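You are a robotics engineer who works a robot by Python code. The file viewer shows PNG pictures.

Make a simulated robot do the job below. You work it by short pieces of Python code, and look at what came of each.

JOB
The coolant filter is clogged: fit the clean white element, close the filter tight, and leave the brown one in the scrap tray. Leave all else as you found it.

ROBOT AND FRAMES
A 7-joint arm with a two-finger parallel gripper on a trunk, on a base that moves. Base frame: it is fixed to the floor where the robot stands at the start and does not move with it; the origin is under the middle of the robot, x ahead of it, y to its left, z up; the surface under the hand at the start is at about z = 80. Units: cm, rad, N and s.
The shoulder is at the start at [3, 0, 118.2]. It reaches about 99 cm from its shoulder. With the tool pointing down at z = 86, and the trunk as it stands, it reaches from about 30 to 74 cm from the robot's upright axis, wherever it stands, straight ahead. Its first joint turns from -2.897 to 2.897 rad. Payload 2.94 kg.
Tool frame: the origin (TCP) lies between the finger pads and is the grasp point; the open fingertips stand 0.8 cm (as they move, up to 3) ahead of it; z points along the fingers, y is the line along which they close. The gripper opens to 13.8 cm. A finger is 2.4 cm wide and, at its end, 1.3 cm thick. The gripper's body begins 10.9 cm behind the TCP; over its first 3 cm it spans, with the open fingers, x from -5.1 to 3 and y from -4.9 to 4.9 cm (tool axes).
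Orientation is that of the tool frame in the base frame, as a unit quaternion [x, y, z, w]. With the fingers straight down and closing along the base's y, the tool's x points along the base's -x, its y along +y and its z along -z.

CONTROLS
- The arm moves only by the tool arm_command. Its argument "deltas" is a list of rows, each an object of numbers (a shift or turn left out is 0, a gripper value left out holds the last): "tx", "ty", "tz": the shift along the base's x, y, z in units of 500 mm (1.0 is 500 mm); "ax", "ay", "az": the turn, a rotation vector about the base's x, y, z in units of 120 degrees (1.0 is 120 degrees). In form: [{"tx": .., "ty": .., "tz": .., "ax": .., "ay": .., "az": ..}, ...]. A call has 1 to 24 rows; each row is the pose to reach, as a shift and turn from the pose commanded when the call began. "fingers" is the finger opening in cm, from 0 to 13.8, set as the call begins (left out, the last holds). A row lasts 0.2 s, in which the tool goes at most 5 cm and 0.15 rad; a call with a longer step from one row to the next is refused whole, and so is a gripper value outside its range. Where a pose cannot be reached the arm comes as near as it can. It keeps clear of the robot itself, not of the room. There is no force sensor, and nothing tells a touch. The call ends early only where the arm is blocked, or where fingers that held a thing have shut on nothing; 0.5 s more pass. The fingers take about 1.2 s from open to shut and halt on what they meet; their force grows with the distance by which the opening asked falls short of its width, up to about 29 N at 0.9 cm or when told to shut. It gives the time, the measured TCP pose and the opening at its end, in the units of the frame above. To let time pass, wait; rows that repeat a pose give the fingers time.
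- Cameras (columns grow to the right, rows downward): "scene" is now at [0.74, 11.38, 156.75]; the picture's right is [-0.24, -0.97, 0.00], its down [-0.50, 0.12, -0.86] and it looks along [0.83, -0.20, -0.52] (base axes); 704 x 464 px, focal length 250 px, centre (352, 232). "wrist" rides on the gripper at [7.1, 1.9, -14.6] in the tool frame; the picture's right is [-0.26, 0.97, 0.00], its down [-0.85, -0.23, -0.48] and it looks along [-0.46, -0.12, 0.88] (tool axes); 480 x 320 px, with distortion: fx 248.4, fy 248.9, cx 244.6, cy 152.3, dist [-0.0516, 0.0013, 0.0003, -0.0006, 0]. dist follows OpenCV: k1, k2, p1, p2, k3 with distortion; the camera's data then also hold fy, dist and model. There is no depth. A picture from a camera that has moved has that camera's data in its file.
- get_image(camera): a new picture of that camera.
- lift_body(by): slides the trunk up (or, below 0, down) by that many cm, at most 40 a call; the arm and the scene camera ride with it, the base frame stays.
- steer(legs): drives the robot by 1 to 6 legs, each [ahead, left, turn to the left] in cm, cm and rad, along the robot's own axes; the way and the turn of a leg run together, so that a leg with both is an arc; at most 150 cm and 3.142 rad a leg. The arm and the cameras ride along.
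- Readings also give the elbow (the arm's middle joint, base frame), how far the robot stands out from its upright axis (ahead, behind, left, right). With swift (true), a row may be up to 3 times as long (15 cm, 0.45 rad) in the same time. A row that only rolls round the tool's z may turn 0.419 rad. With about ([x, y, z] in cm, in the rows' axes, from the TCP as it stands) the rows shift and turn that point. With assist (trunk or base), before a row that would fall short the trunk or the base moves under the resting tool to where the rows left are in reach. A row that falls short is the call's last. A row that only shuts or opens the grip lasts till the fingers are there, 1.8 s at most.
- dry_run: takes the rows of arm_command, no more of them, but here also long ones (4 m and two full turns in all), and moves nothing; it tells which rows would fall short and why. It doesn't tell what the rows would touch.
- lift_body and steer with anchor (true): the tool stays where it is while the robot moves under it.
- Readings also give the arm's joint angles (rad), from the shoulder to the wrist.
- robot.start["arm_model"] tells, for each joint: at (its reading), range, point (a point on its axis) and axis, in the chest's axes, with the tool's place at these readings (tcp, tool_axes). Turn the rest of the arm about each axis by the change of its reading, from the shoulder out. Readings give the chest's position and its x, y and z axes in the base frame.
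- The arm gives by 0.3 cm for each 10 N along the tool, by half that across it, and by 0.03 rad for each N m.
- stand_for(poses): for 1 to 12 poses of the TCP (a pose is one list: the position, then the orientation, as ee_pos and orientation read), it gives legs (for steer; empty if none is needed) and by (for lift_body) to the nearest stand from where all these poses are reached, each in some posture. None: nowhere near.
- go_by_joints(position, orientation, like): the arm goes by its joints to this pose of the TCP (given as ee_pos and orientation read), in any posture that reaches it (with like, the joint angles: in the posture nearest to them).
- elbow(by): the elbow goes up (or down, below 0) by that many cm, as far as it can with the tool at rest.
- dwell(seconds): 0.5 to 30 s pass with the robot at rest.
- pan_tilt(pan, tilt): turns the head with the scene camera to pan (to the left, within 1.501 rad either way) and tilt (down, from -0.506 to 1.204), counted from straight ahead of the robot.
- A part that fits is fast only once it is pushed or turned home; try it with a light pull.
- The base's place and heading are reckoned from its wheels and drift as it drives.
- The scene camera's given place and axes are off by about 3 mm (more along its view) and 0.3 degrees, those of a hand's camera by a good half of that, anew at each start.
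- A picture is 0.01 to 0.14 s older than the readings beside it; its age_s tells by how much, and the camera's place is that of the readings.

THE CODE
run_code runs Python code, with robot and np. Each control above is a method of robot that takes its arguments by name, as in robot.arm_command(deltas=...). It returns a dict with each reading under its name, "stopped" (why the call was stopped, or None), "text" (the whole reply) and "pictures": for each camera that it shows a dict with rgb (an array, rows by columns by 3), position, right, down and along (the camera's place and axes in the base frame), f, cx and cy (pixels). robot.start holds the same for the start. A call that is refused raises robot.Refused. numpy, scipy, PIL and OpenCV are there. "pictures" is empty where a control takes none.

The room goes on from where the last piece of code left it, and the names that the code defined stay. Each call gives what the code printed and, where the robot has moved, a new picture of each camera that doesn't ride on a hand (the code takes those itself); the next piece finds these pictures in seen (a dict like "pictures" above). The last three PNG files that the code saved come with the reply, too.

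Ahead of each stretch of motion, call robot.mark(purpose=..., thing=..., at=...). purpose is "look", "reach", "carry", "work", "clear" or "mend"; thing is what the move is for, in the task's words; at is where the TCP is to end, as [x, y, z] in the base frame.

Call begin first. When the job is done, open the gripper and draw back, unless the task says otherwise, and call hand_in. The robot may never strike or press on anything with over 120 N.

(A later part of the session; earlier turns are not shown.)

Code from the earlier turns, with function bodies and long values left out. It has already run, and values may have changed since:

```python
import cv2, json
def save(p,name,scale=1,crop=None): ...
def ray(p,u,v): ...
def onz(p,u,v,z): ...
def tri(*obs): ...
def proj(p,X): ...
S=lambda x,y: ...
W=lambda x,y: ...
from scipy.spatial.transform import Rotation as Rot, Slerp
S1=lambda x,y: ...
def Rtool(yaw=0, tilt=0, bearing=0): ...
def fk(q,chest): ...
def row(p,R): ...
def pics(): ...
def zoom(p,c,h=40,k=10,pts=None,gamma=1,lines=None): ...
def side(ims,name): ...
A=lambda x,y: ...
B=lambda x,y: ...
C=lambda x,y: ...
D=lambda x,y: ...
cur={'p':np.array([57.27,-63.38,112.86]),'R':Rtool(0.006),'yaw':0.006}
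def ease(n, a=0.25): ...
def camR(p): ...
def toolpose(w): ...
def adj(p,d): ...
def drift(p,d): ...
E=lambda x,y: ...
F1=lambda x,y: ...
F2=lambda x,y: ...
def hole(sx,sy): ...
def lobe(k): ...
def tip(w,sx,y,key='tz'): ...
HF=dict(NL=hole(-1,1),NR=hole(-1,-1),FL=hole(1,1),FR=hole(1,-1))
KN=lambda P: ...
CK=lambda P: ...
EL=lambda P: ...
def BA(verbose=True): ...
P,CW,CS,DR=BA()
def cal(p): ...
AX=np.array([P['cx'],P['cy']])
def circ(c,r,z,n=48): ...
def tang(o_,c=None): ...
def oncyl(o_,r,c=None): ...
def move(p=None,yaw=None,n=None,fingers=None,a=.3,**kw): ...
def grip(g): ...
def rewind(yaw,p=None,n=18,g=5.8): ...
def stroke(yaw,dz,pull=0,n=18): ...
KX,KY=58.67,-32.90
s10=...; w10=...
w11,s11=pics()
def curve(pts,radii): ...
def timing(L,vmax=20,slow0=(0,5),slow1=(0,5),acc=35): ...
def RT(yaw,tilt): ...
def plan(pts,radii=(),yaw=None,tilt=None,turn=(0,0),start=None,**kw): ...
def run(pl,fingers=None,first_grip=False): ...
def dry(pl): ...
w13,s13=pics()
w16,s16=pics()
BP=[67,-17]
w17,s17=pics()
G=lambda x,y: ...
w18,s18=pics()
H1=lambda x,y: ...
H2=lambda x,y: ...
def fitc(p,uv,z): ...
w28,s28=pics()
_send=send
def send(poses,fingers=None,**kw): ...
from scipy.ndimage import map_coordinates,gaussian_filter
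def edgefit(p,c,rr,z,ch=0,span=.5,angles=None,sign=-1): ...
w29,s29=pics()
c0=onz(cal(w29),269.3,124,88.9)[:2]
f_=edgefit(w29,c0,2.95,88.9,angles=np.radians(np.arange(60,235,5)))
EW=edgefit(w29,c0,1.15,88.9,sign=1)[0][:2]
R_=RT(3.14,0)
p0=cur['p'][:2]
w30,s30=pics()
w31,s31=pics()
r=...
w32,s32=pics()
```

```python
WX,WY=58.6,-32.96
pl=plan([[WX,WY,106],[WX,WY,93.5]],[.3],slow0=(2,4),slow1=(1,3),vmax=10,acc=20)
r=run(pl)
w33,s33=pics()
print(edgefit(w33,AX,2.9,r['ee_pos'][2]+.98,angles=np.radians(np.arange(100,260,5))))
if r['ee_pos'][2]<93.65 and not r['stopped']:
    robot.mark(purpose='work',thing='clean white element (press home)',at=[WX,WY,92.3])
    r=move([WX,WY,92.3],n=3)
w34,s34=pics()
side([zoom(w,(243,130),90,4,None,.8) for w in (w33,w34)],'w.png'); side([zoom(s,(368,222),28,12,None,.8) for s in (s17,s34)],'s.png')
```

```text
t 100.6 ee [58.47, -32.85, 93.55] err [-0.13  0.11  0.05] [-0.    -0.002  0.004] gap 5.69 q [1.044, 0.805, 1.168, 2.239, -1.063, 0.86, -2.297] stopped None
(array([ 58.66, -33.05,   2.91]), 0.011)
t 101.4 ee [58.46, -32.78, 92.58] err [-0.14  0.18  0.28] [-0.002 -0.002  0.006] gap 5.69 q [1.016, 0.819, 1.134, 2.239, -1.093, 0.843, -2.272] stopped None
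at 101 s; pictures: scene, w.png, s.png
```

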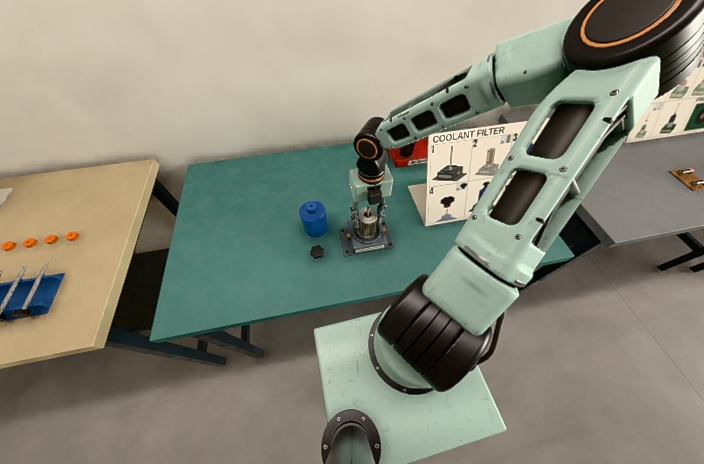

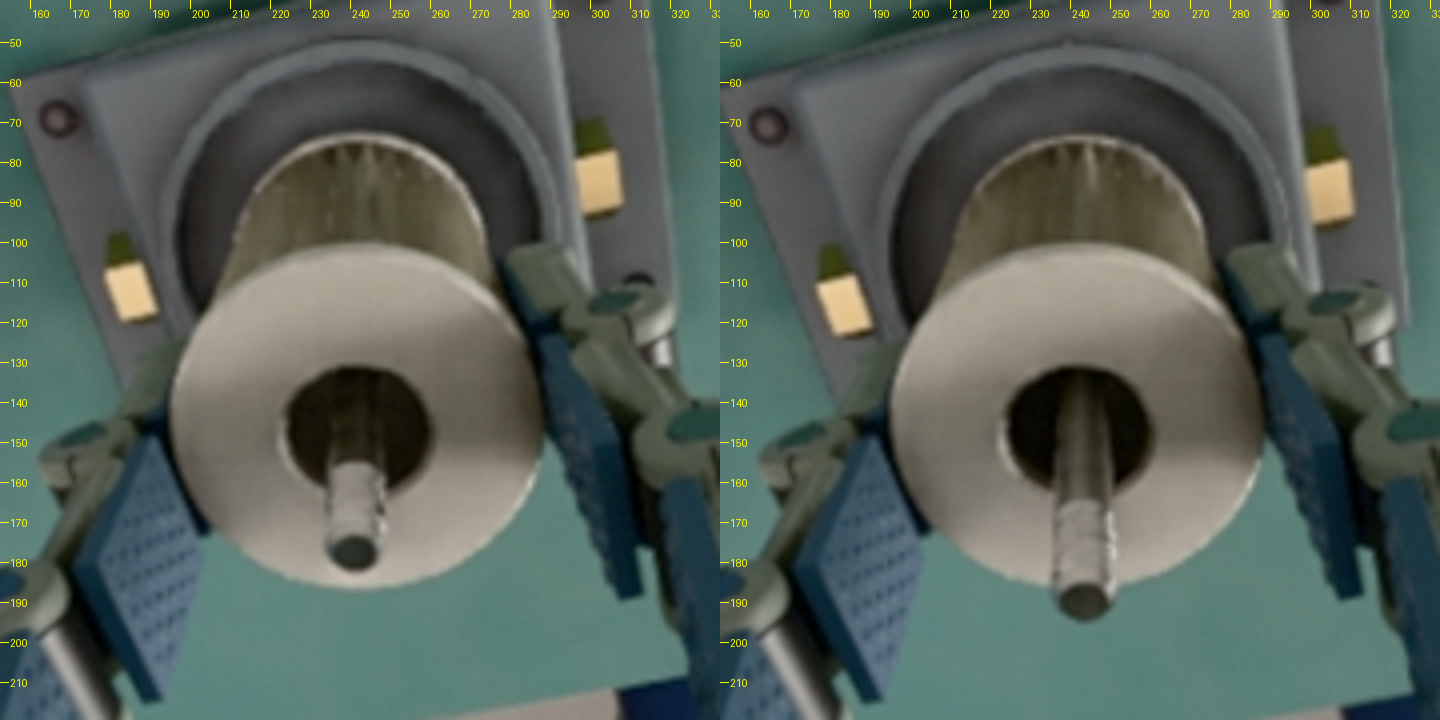

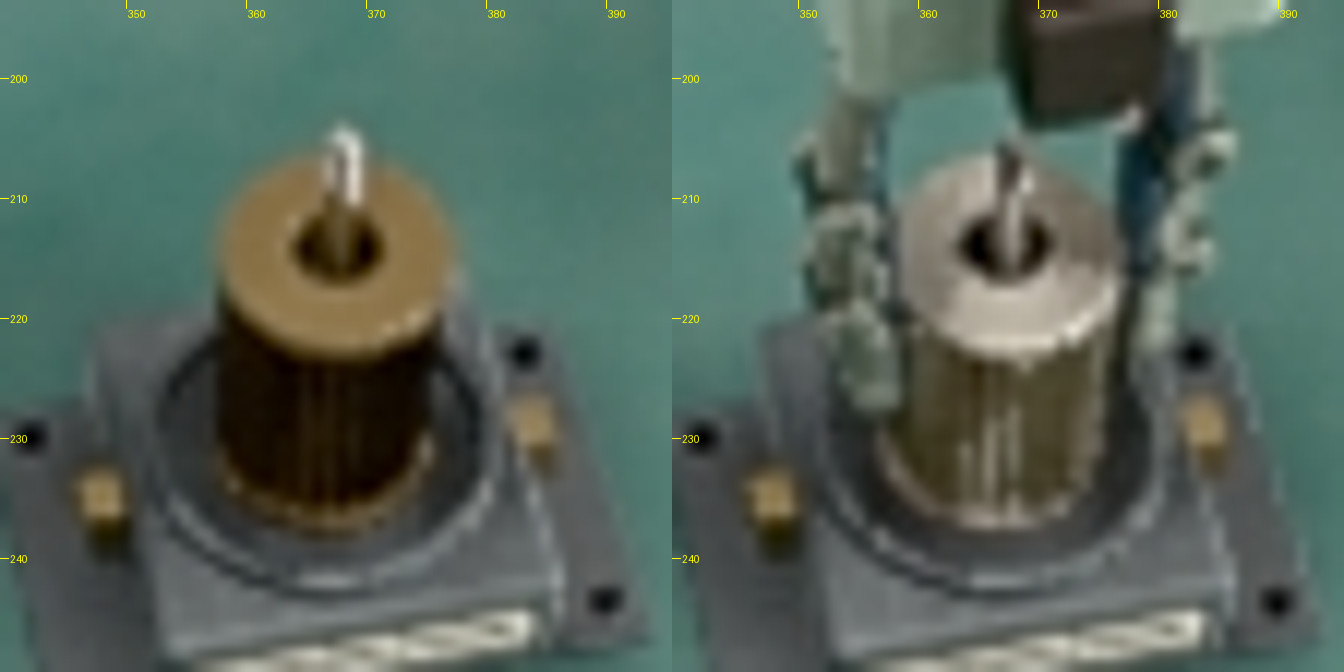

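```python
r=move([WX,WY,92.0],n=2)
w35,s35=pics()
for s in (s17,s34,s35): print(edgefit(s,AX,1.1,93.56,sign=1,span=.5,angles=np.radians(np.arange(30,300,10))))
side([zoom(w,(243,130),90,4,None,.8) for w in (w34,w35)],'w.png')
```

```text
t 102.1 ee [58.46, -32.8, 92.57] err [-0.14  0.16  0.57] [-0.    -0.002  0.004] gap 5.69 q [1.018, 0.82, 1.133, 2.238, -1.093, 0.843, -2.276] stopped None
(array([ 58.67, -32.95,   1.07]), 0.022)
(array([ 58.75, -32.9 ,   1.09]), 0.032)
(array([ 58.7 , -32.92,   1.06]), 0.029)
at 102 s; pictures: scene, w.png
```

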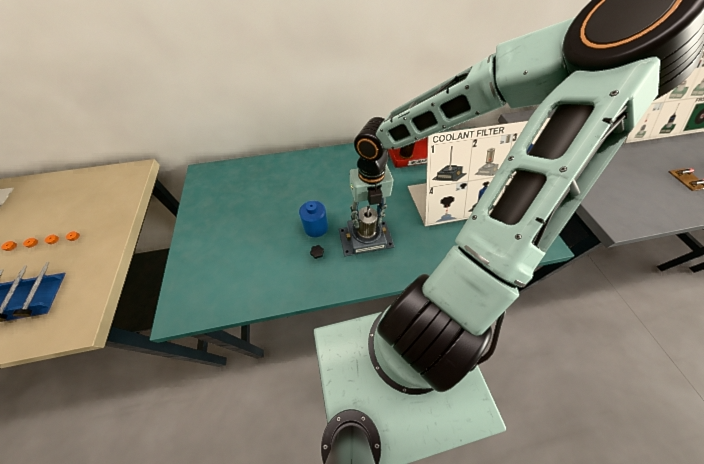

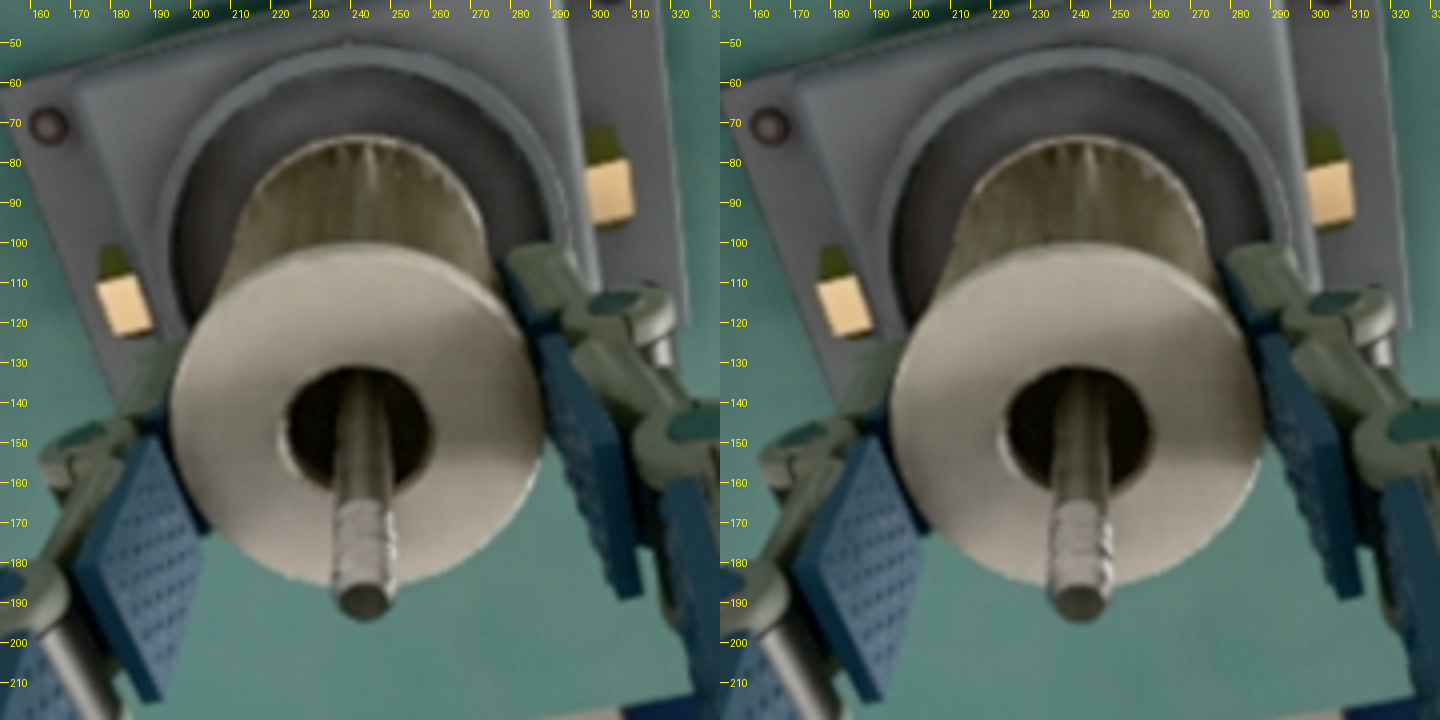

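```python
robot.mark(purpose='clear',thing='clean white element',at=[WX,WY,92.0])
r=grip(11.3)
pl=plan([[WX,WY,105],[*BP,105],[*BP,95]],[(5,4),(6,5)],slow0=(0,7),slow1=(.3,5),vmax=20,acc=35);dry(pl)
robot.mark(purpose='reach',thing='filter bowl',at=[*BP,88.7])
r=run(pl)
w36,s36=pics()
BC=onz(cal(w18),244.2,174.3,91.8)[:2];print(BC,edgefit(w36,BC,.45,91.8,ch=2,sign=1,span=.35))
zoom(w36,(243,130),90,4,proj(cal(w36),np.vstack([circ(BC,.45,91.8,12),circ(BC,4.2,89)])),.8).save('w.png'); zoom(s36,(345,222),50,8,None,.8).save('s.png')
```

```text
t 103.1 ee [58.58, -32.86, 92.02] err [-0.02  0.1   0.02] [-0.    -0.002  0.004] gap 11.32 q [1.009, 0.826, 1.121, 2.238, -1.105, 0.836, -2.267] stopped None
11 every row is in reach
t 105.7 ee [67.16, -16.89, 94.91] err [ 0.16  0.11 -0.09] [-0.002  0.002  0.004] gap 11.32 q [0.508, 0.906, 1.086, 1.873, -0.967, 1.009, -2.121] stopped None
[ 66.69275249 -17.03440601] (array([ 66.91, -17.04,   0.43]), 0.004)
at 106 s; pictures: scene, w.png, s.png
```

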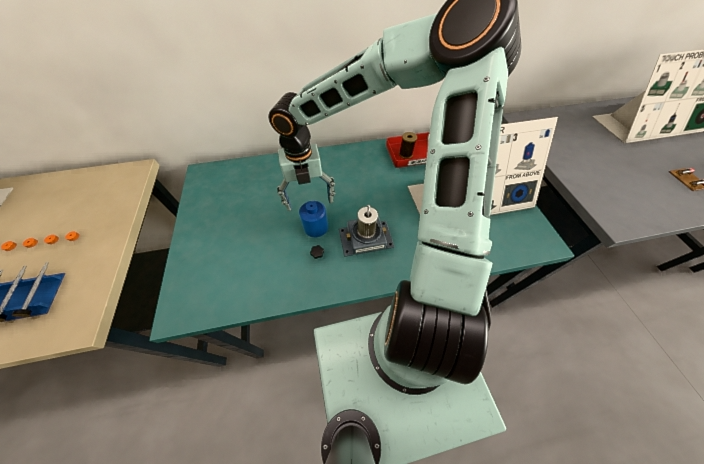

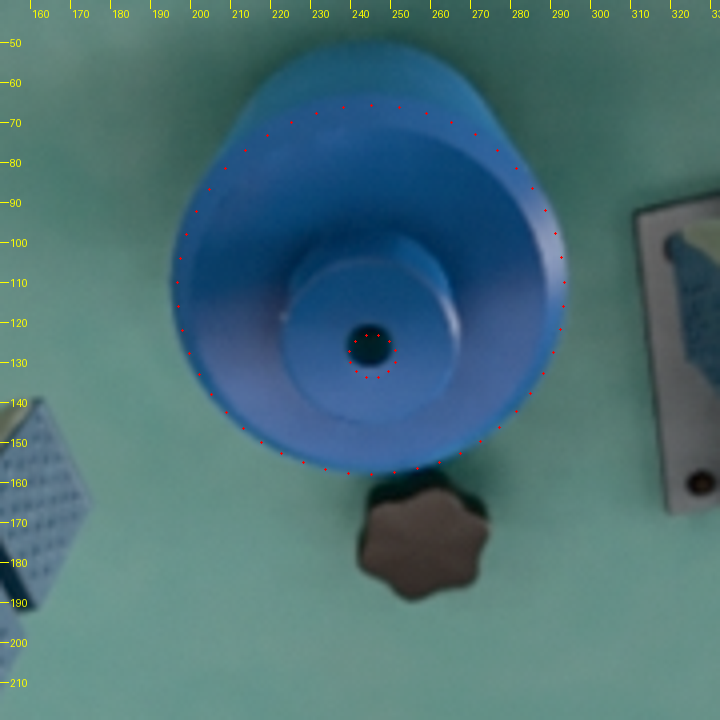

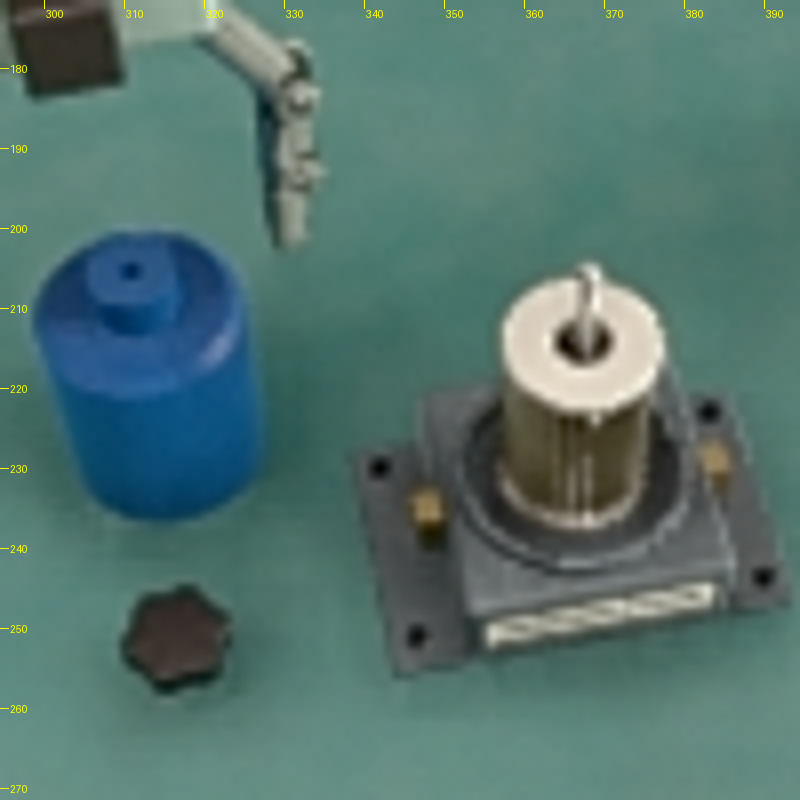

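```python
BP2=[66.9,-17.07]
r=run(plan([[*BP2,88.68]],slow1=(.5,5)))
r=grip(0);rB2=r
w37,s37=pics()
def blob(p,c,h=12,ch=2):
    u0,v0=int(c[0])-h,int(c[1])-h;a=gaussian_filter(np.asarray(p['rgb'],float)[...,ch],.7)[v0:v0+2*h+1,u0:u0+2*h+1]
    a=cv2.resize(a,None,fx=5,fy=5,interpolation=cv2.INTER_CUBIC);m=a<(np.percentile(a,75)+np.percentile(a,12))/2;y_,x_=np.nonzero(m)
    return np.round([u0+(x_.mean()+.5)/5-.5,v0+(y_.mean()+.5)/5-.5],2)
print(blob(w17,(243,172)),blob(w37,(243,172)))
if 8.1<r['finger_gap']<8.6:
    pl=plan([[*BP2,113],[KX,KY-.05,113],[KX,KY-.05,104]],[(6,5),(6,5)],slow0=(.5,5),slow1=(.5,4),vmax=19,acc=28);dry(pl)
    robot.mark(purpose='carry',thing='filter bowl over the element',at=[KX,KY,93.3])
    r=run(pl)
w38,s38=pics()
side([zoom(w,(243,120),100,3,None,.8) for w in (w37,w38)],'w.png'); zoom(s38,(368,205),50,8,None,.8).save('s.png')
```

```text
t 106.9 ee [66.86, -16.87, 88.51] err [-0.04  0.2  -0.17] [-0.002  0.     0.004] gap 11.32 q [0.442, 0.993, 0.963, 1.883, -1.075, 0.901, -2.056] stopped None
t 108.2 ee [66.88, -16.85, 88.55] err [-0.02  0.22 -0.13] [-0.002  0.     0.006] gap 8.38 q [0.44, 0.993, 0.963, 1.883, -1.075, 0.901, -2.054] stopped None
[242.97 172.1 ] [242.33 170.42]
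16 every row is in reach
t 111.9 ee [58.53, -32.8, 103.84] err [-0.14  0.15 -0.16] [-0.002  0.     0.006] gap 8.38 q [1.248, 0.695, 1.485, 2.168, -0.813, 1.075, -2.457] stopped None
at 112 s; pictures: scene, w.png, s.png
```

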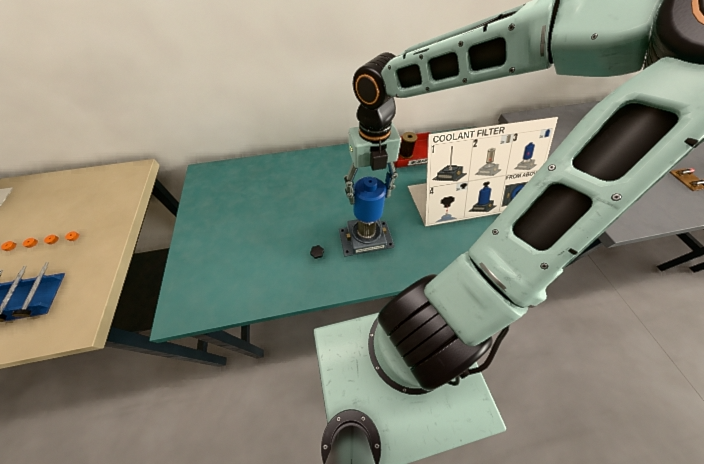

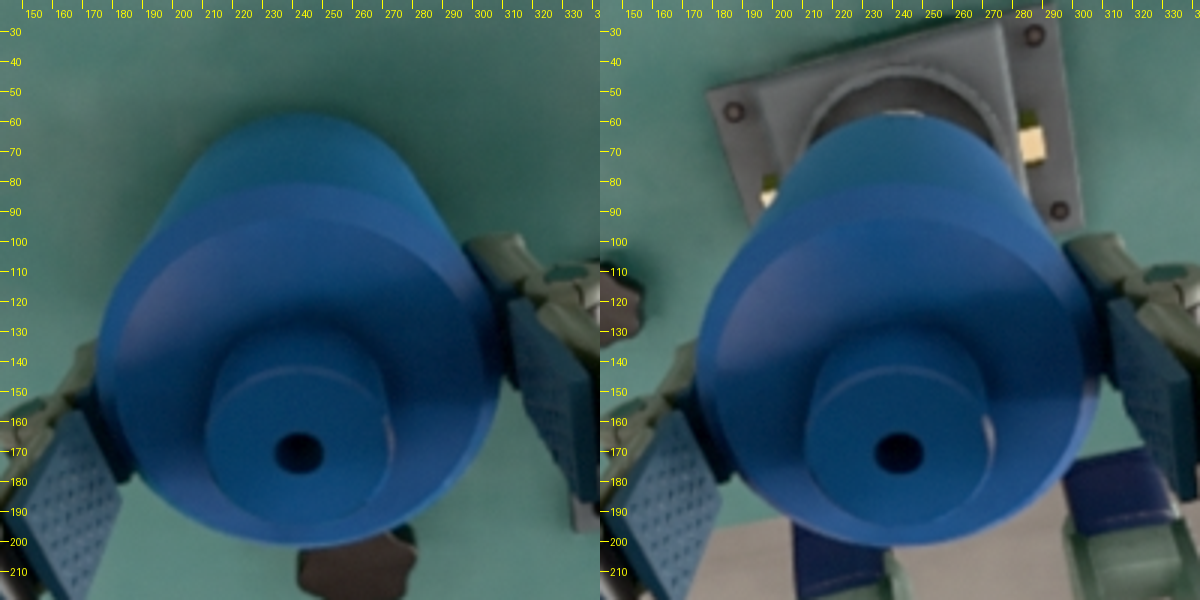

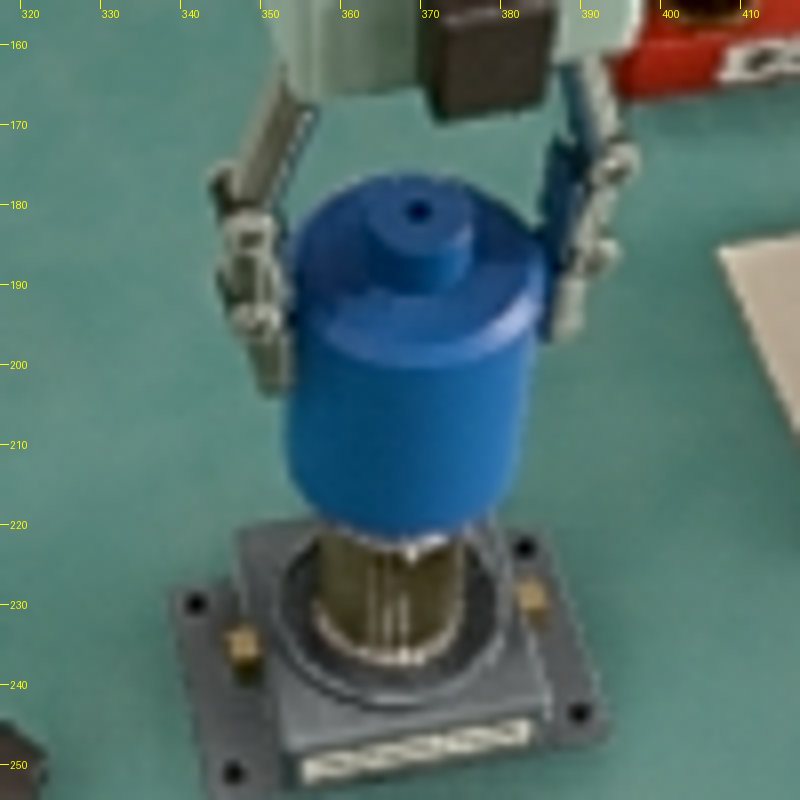

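```python
def plate_off(p,names=('FL','FR','NR','NL'),z=80.5):
    q=cal(p);g=np.asarray(p['rgb'],float)[...,1];out={}
    t=np.linspace(0,2*np.pi,24,endpoint=False);ring=np.c_[np.cos(t),np.sin(t),0*t]
    for k in names:
        X=np.array(HF[k](P));X[2]=z;best=None
        for dx in np.arange(-.5,.51,.02):
            for dy in np.arange(-.5,.51,.02):
                U=proj(q,np.vstack([X+[dx,dy,0]+.36*ring,X+[dx,dy,0]+.68*ring]));v=map_coordinates(g,[U[:,1],U[:,0]],order=1)
                sc=v[24:].mean()-v[:24].mean()
                if best is None or sc>best[0]:best=(sc,dx,dy)
        out[k]=np.round(best,2)
    return out
def rel(p,uv,dz,names):
    o=plate_off(p,names);m=np.mean([v[1:] for v in o.values()],0)
    X=onz(cal(p),*uv,toolpose(p)[0][2]+dz)[:2];return (X-m-AX).round(2),(X-AX).round(2),o
print('seated',rel(w16,(242.97,172.1),3.1,('FL','FR')))
print('now',rel(w38,blob(w38,(243,171)),3.15,('FL','FR')))
print('scene',onz(cal(s38),318+419/8-.5,155+210/8-.5,103.84+3.2)[:2]-AX)
```

```text
seated (array([-0.16, -0.08]), array([-0.09, -0.08]), {'FL': array([34.3 ,  0.06,  0.12]), 'FR': array([37.88,  0.08, -0.12])})
now (array([-0.16,  0.13]), array([-0.09,  0.11]), {'FL': array([27.93,  0.06,  0.06]), 'FR': array([34.94,  0.08, -0.1 ])})
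scene [0.47595947 0.00415699]
at 112 s; pictures: none, as the robot has not moved
```

```python
BX,BY=KX,KY-.19
r=run(plan([[BX,BY,97.8]],slow0=(1,4),slow1=(.5,4),vmax=8))
w39,s39=pics()
print('now',rel(w39,blob(w39,(243,171)),3.15,('FL','FR')))
print('scene',onz(cal(s39),*blob(s39,proj(cal(s39),[*AX,r['ee_pos'][2]+3.4])[0].round(),3),r['ee_pos'][2]+3.4)[:2]-AX)
side([zoom(w,(243,120),100,3,None,.8) for w in (w16,w39)],'w.png'); zoom(s39,(368,215),40,8,None,.8).save('s.png')
```

```text
t 113.4 ee [58.54, -32.88, 97.85] err [-0.13  0.21  0.05] [-0.002  0.     0.004] gap 8.38 q [1.133, 0.754, 1.304, 2.218, -0.951, 0.948, -2.374] stopped None
now (array([-0.19, -0.14]), array([-0.13,  0.02]), {'FL': array([30.49,  0.04,  0.24]), 'FR': array([37.48,  0.08,  0.08])})
scene [ 0.15453562 -0.09468033]
at 113 s; pictures: scene, w.png, s.png
```

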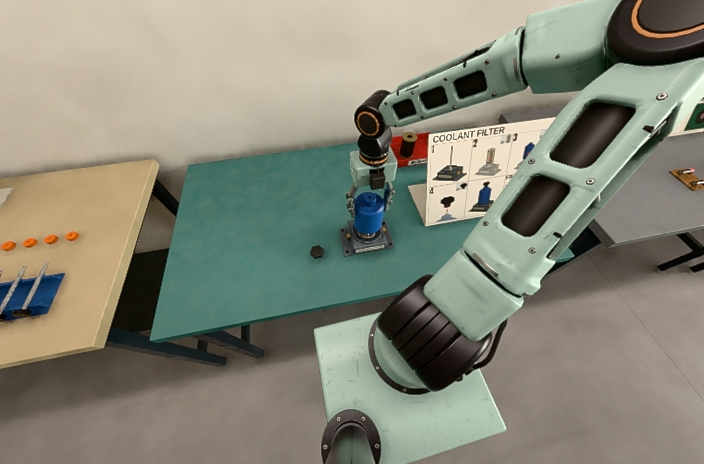

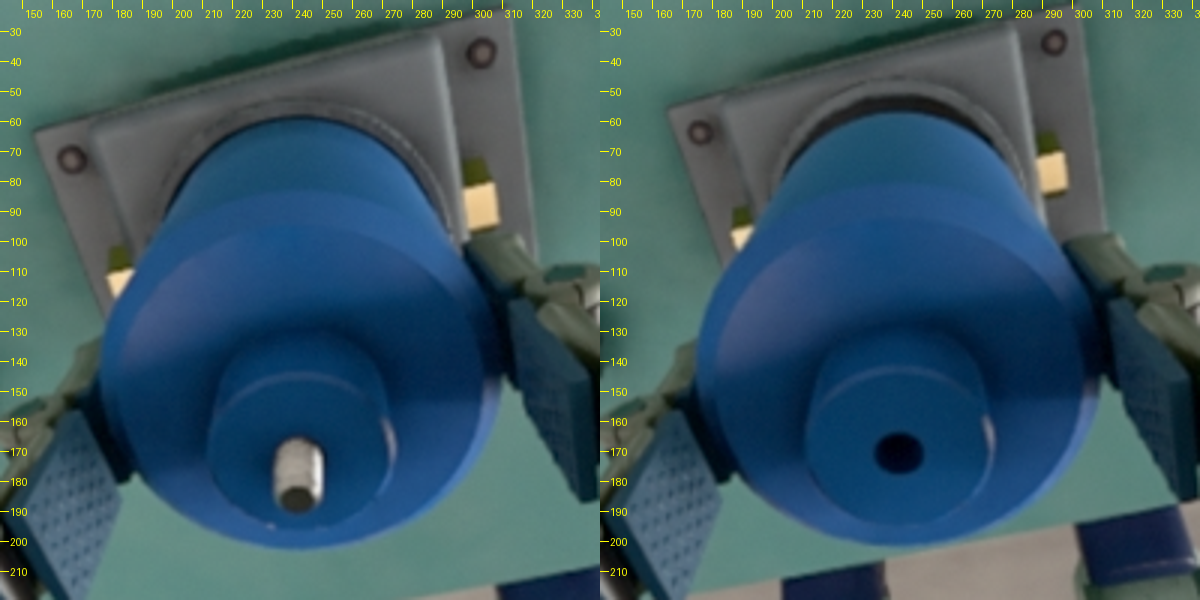

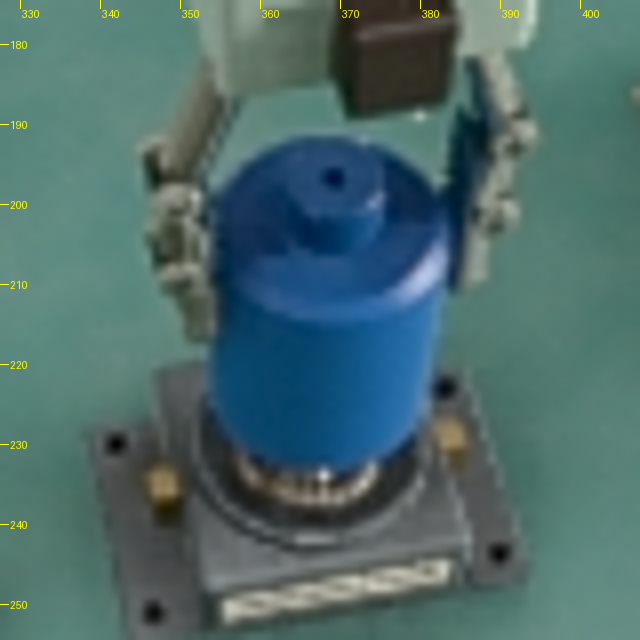

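```python
BY+=.05
r=move([BX,BY,95.8],n=4)
if r['ee_pos'][2]<95.98 and not r['stopped']:
    r=run(plan([[BX,BY,92.9]],vmax=4,slow0=(0,3),slow1=(1,2)))
w40,s40=pics()
side([zoom(w,(243,120),100,3,None,.8) for w in (w16,w40)],'w.png'); side([zoom(s,(368,220),28,11,None,.8) for s in (s16,s40)],'s.png')
```

```text
t 114.6 ee [58.74, -32.83, 95.79] err [ 0.07  0.21 -0.01] [-0.002  0.     0.006] gap 8.38 q [1.087, 0.778, 1.239, 2.227, -1.004, 0.909, -2.335] stopped None
t 115.8 ee [58.58, -32.84, 93.23] err [-0.09  0.2   0.33] [-0.002  0.002  0.006] gap 8.38 q [1.031, 0.815, 1.155, 2.234, -1.077, 0.86, -2.286] stopped None
at 116 s; pictures: scene, w.png, s.png
```

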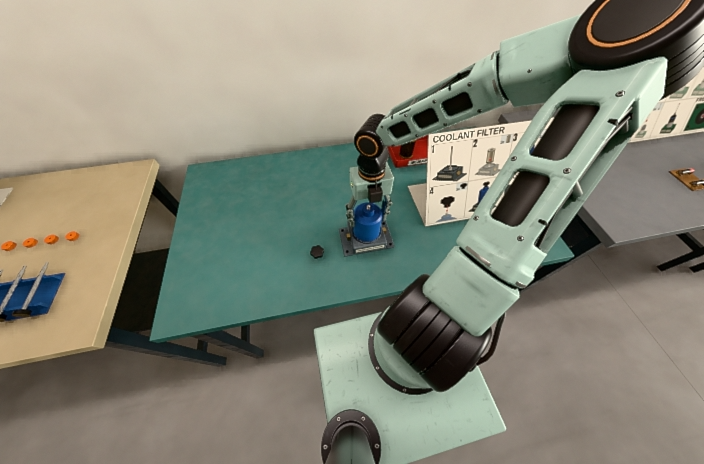

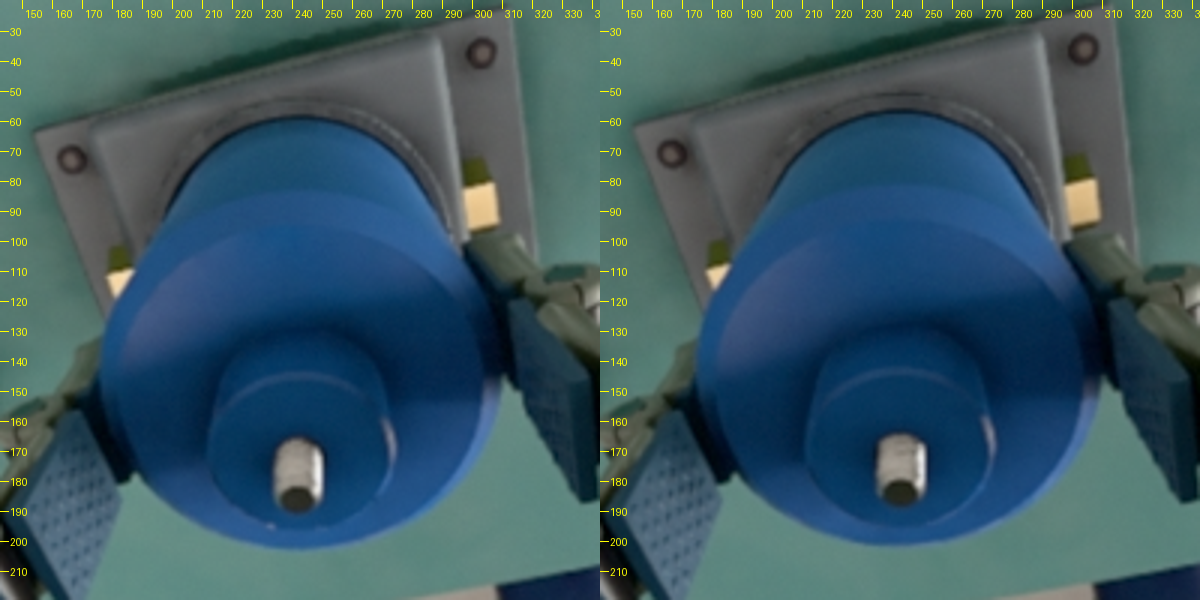

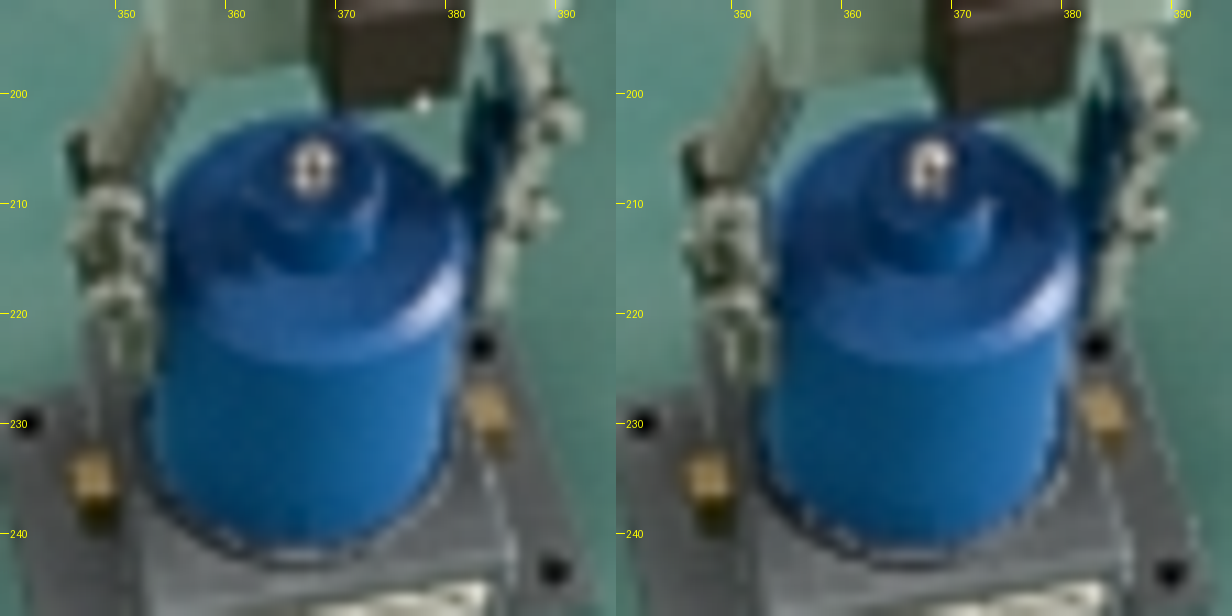

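```python
robot.mark(purpose='clear',thing='filter bowl',at=[BX,BY,92.9])
r=grip(10.3)
KP2=[56.12,-16.2]
pl=plan([[BX,BY,105],[*KP2,105],[*KP2,87]],[(5,4),(5,7)],slow0=(0,7),slow1=(.3,5),vmax=21,acc=35);dry(pl)
robot.mark(purpose='reach',thing='filter knob',at=[*KP2,83.45])
r=run(pl)
w41,s41=pics()
zoom(w41,(243,120),70,5,proj(cal(w41),circ([56.1,-16.07],2.24,82.75)),.6).save('w.png'); zoom(s41,(345,222),50,8,None,.8).save('s.png')
```

```text
t 116.6 ee [58.61, -32.81, 92.85] err [-0.06  0.23 -0.05] [-0.002  0.002 -0.004] gap 10.24 q [1.028, 0.817, 1.148, 2.236, -1.08, 0.855, -2.276] stopped None
13 every row is in reach
t 119.7 ee [56.0, -16.0, 87.07] err [-0.12  0.2   0.07] [-0.002  0.002 -0.004] gap 10.24 q [0.389, 0.85, 0.899, 2.225, -1.183, 0.691, -1.74] stopped None
at 120 s; pictures: scene, w.png, s.png
```

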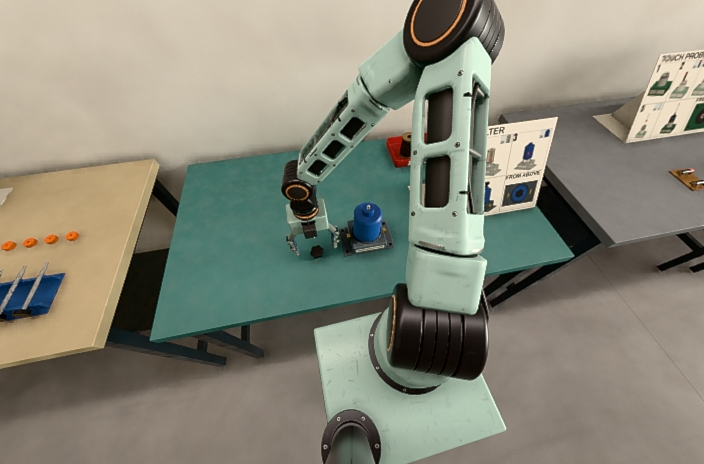

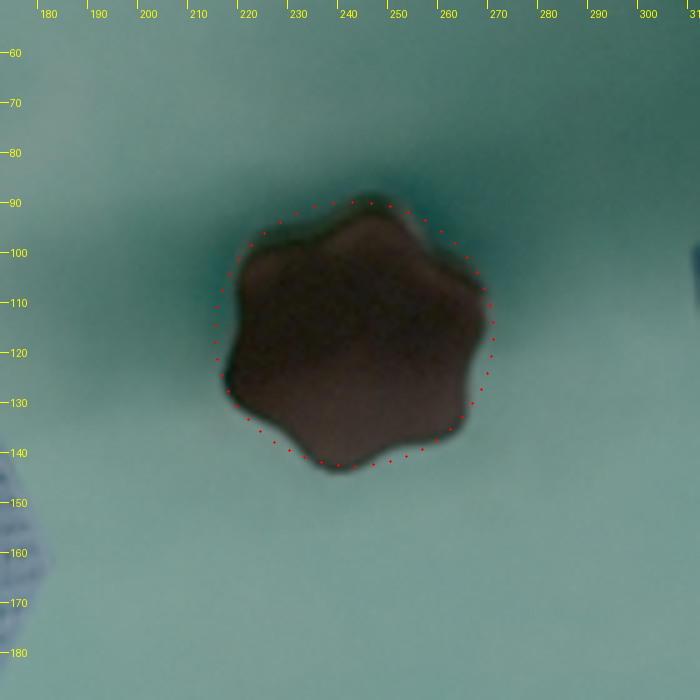

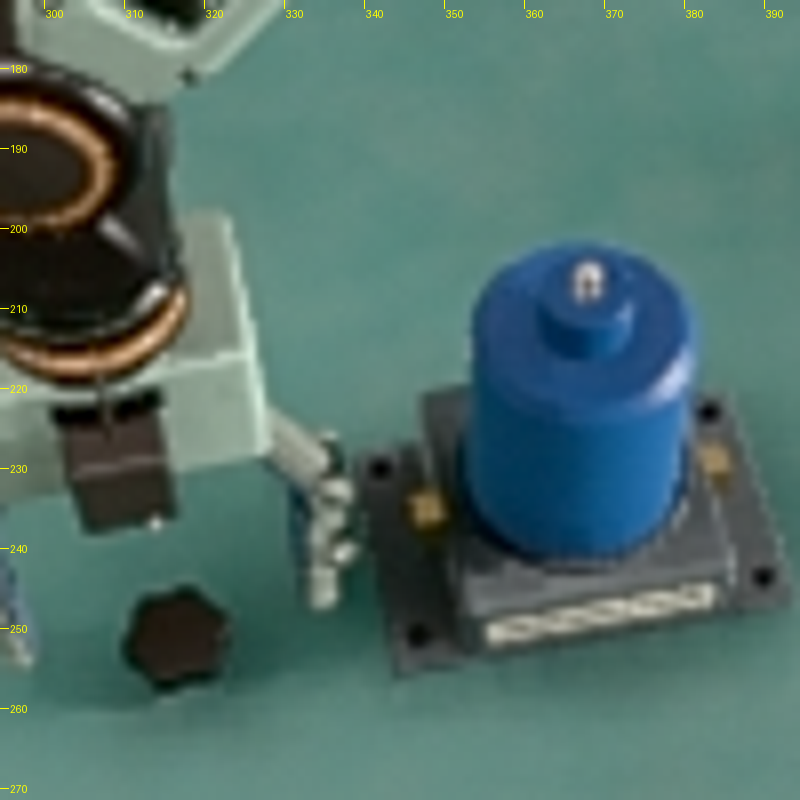

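```python
KP2=[56.18,-16.24]
r=run(plan([[*KP2,83.44]],slow1=(.5,4)),6.5)
r=grip(0);rK2=r
w42,s42=pics()
def knobc(p):
    a=gaussian_filter(np.asarray(p['rgb'],float),(.7,.7,0))
    m=((a[...,0]-np.maximum(a[...,1],a[...,2]))>-6)&(a.max(2)<90);m[:95]=0;m[180:]=0;m[:,:205]=0;m[:,282:]=0
    m=cv2.morphologyEx(m.astype('uint8'),cv2.MORPH_OPEN,np.ones((5,5),'uint8'));y_,x_=np.nonzero(m);return round(x_.mean(),2),round(y_.mean(),2),len(x_)
print(knobc(w11),knobc(w13),knobc(w42))
NX,NY=58.74,-33.06
if 4.3<r['finger_gap']<4.7:
    pl=plan([[*KP2,106],[NX,NY,106],[NX,NY,101.9]],[(8,6),(5,3)],slow0=(.3,5),slow1=(.5,3.5),vmax=20,acc=30);dry(pl)
    robot.mark(purpose='carry',thing='filter knob onto the stud',at=[NX,NY,100.4])
    r=run(pl)
w43,s43=pics()
print(knobc(w43))
for w in (w10,w11,w43): print(rel(w,knobc(w)[:2],-.9,('FL','FR')))
side([zoom(w,(243,110),85,4,None,.6) for w in (w11,w43)],'w.png'); side([zoom(s,(370,205),25,11,None,.7) for s in (s11,s43)],'s.png')
```

```text
t 120.8 ee [56.16, -15.97, 83.48] err [-0.02  0.27  0.04] [-0.002  0.002  0.002] gap 6.51 q [0.325, 0.918, 0.805, 2.203, -1.29, 0.641, -1.67] stopped None
t 121.9 ee [56.16, -15.97, 83.48] err [-0.02  0.27  0.04] [-0.002  0.002  0.002] gap 4.52 q [0.325, 0.918, 0.805, 2.203, -1.29, 0.641, -1.669] stopped None
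(np.float64(242.89), np.float64(135.75), 2689) (np.float64(242.91), np.float64(136.42), 2654) (np.float64(243.15), np.float64(137.07), 2646)
13 every row is in reach
t 124.9 ee [58.64, -32.88, 101.9] err [-0.1   0.18  0.  ] [-0.002  0.002  0.002] gap 4.52 q [1.203, 0.695, 1.408, 2.182, -0.838, 1.019, -2.447] stopped None
(np.float64(243.27), np.float64(136.44), 2667)
(array([ 0.14, -0.07]), array([0.18, 0.05]), {'FL': array([30.74,  0.04,  0.2 ]), 'FR': array([33.43,  0.04,  0.04])})
(array([ 0.13, -0.13]), array([ 0.15, -0.11]), {'FL': array([32.41, -0.04,  0.1 ]), 'FR': array([34.02,  0.08, -0.06])})
(array([ 0.05, -0.13]), array([ 0.04, -0.04]), {'FL': array([ 2.945e+01, -2.000e-02,  1.400e-01]), 'FR': array([34.81,  0.  ,  0.04])})
at 125 s; pictures: scene, w.png, s.png
```

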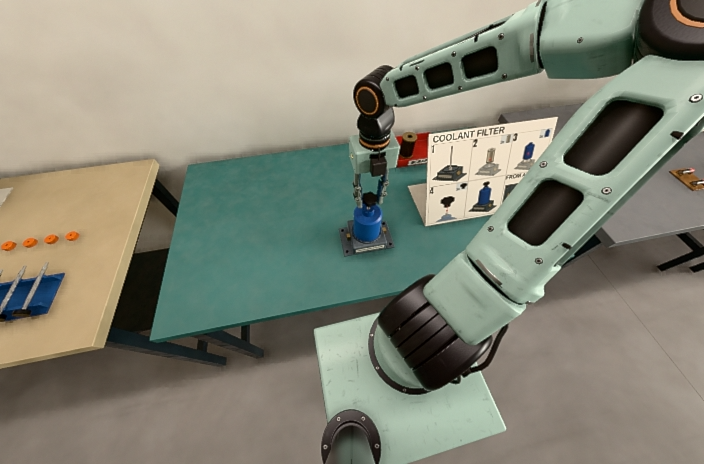

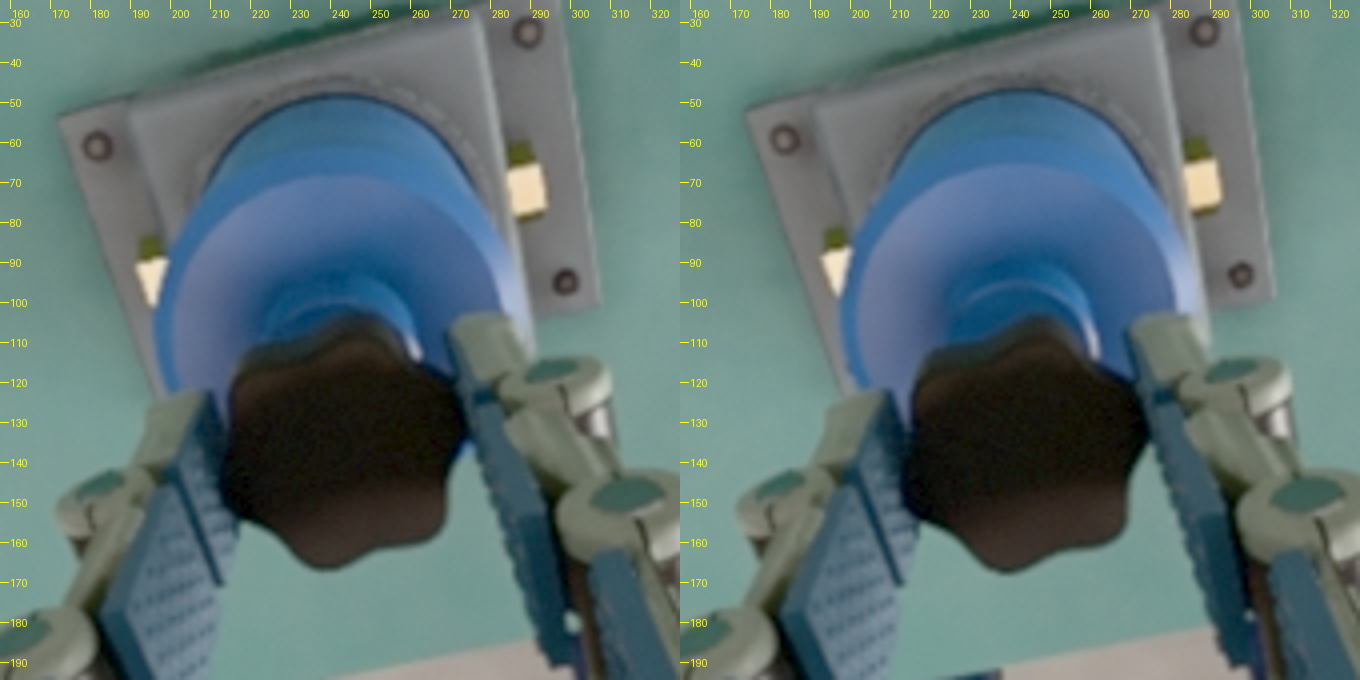

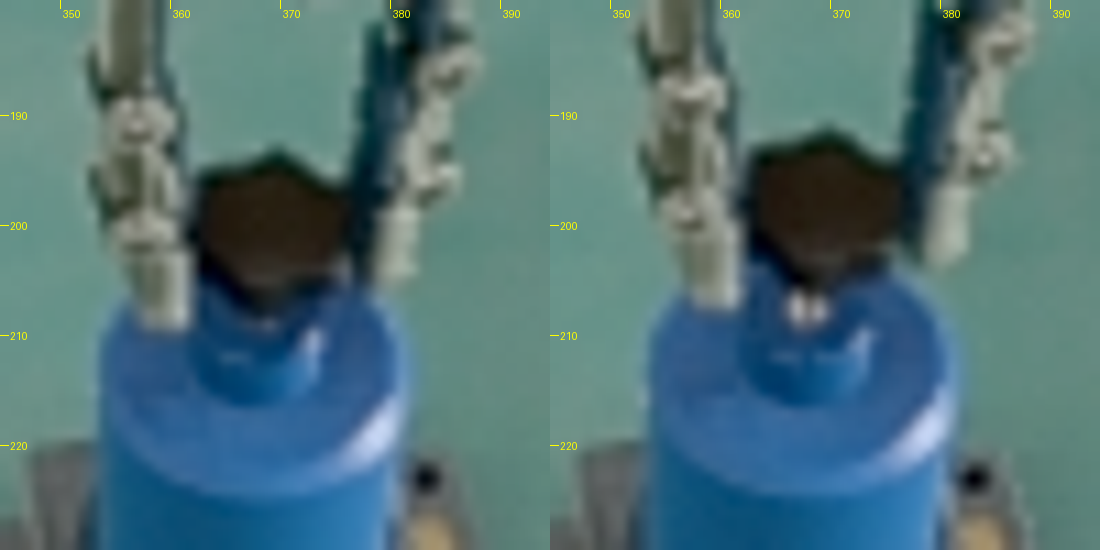

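```python
NX,NY=58.79,-33.05
r=move([NX,NY,100.35],n=4);r0=r
w44,s44=pics()
if r['ee_pos'][2]<100.85:
    robot.mark(purpose='work',thing='filter knob (screw on)',at=[NX,NY,99.9])
    r=stroke(-3.14,-.13,n=20);TIN=6.28
w45,s45=pics()
print(knobc(w44),knobc(w45))
side([zoom(w,(243,110),85,4,None,.6) for w in (w44,w45)],'w.png'); side([zoom(s,(370,205),25,9,None,.7) for s in (s10,s44,s45)],'s.png')
```

```text
t 125.9 ee [58.71, -32.74, 100.49] err [-0.08  0.31  0.14] [-0.002  0.002  0.004] gap 4.52 q [1.175, 0.709, 1.367, 2.194, -0.871, 0.988, -2.428] stopped None
t 130.2 ee [58.7, -32.9, 100.43] err [-0.09  0.15  0.21] [-0.     0.004 -0.006] gap 4.52 q [-0.04, 0.255, -0.136, 2.192, 0.051, 0.702, 3.023] stopped None
(np.float64(243.12), np.float64(136.36), 2666) (np.float64(243.11), np.float64(136.44), 2649)
at 130 s; pictures: scene, w.png, s.png
```

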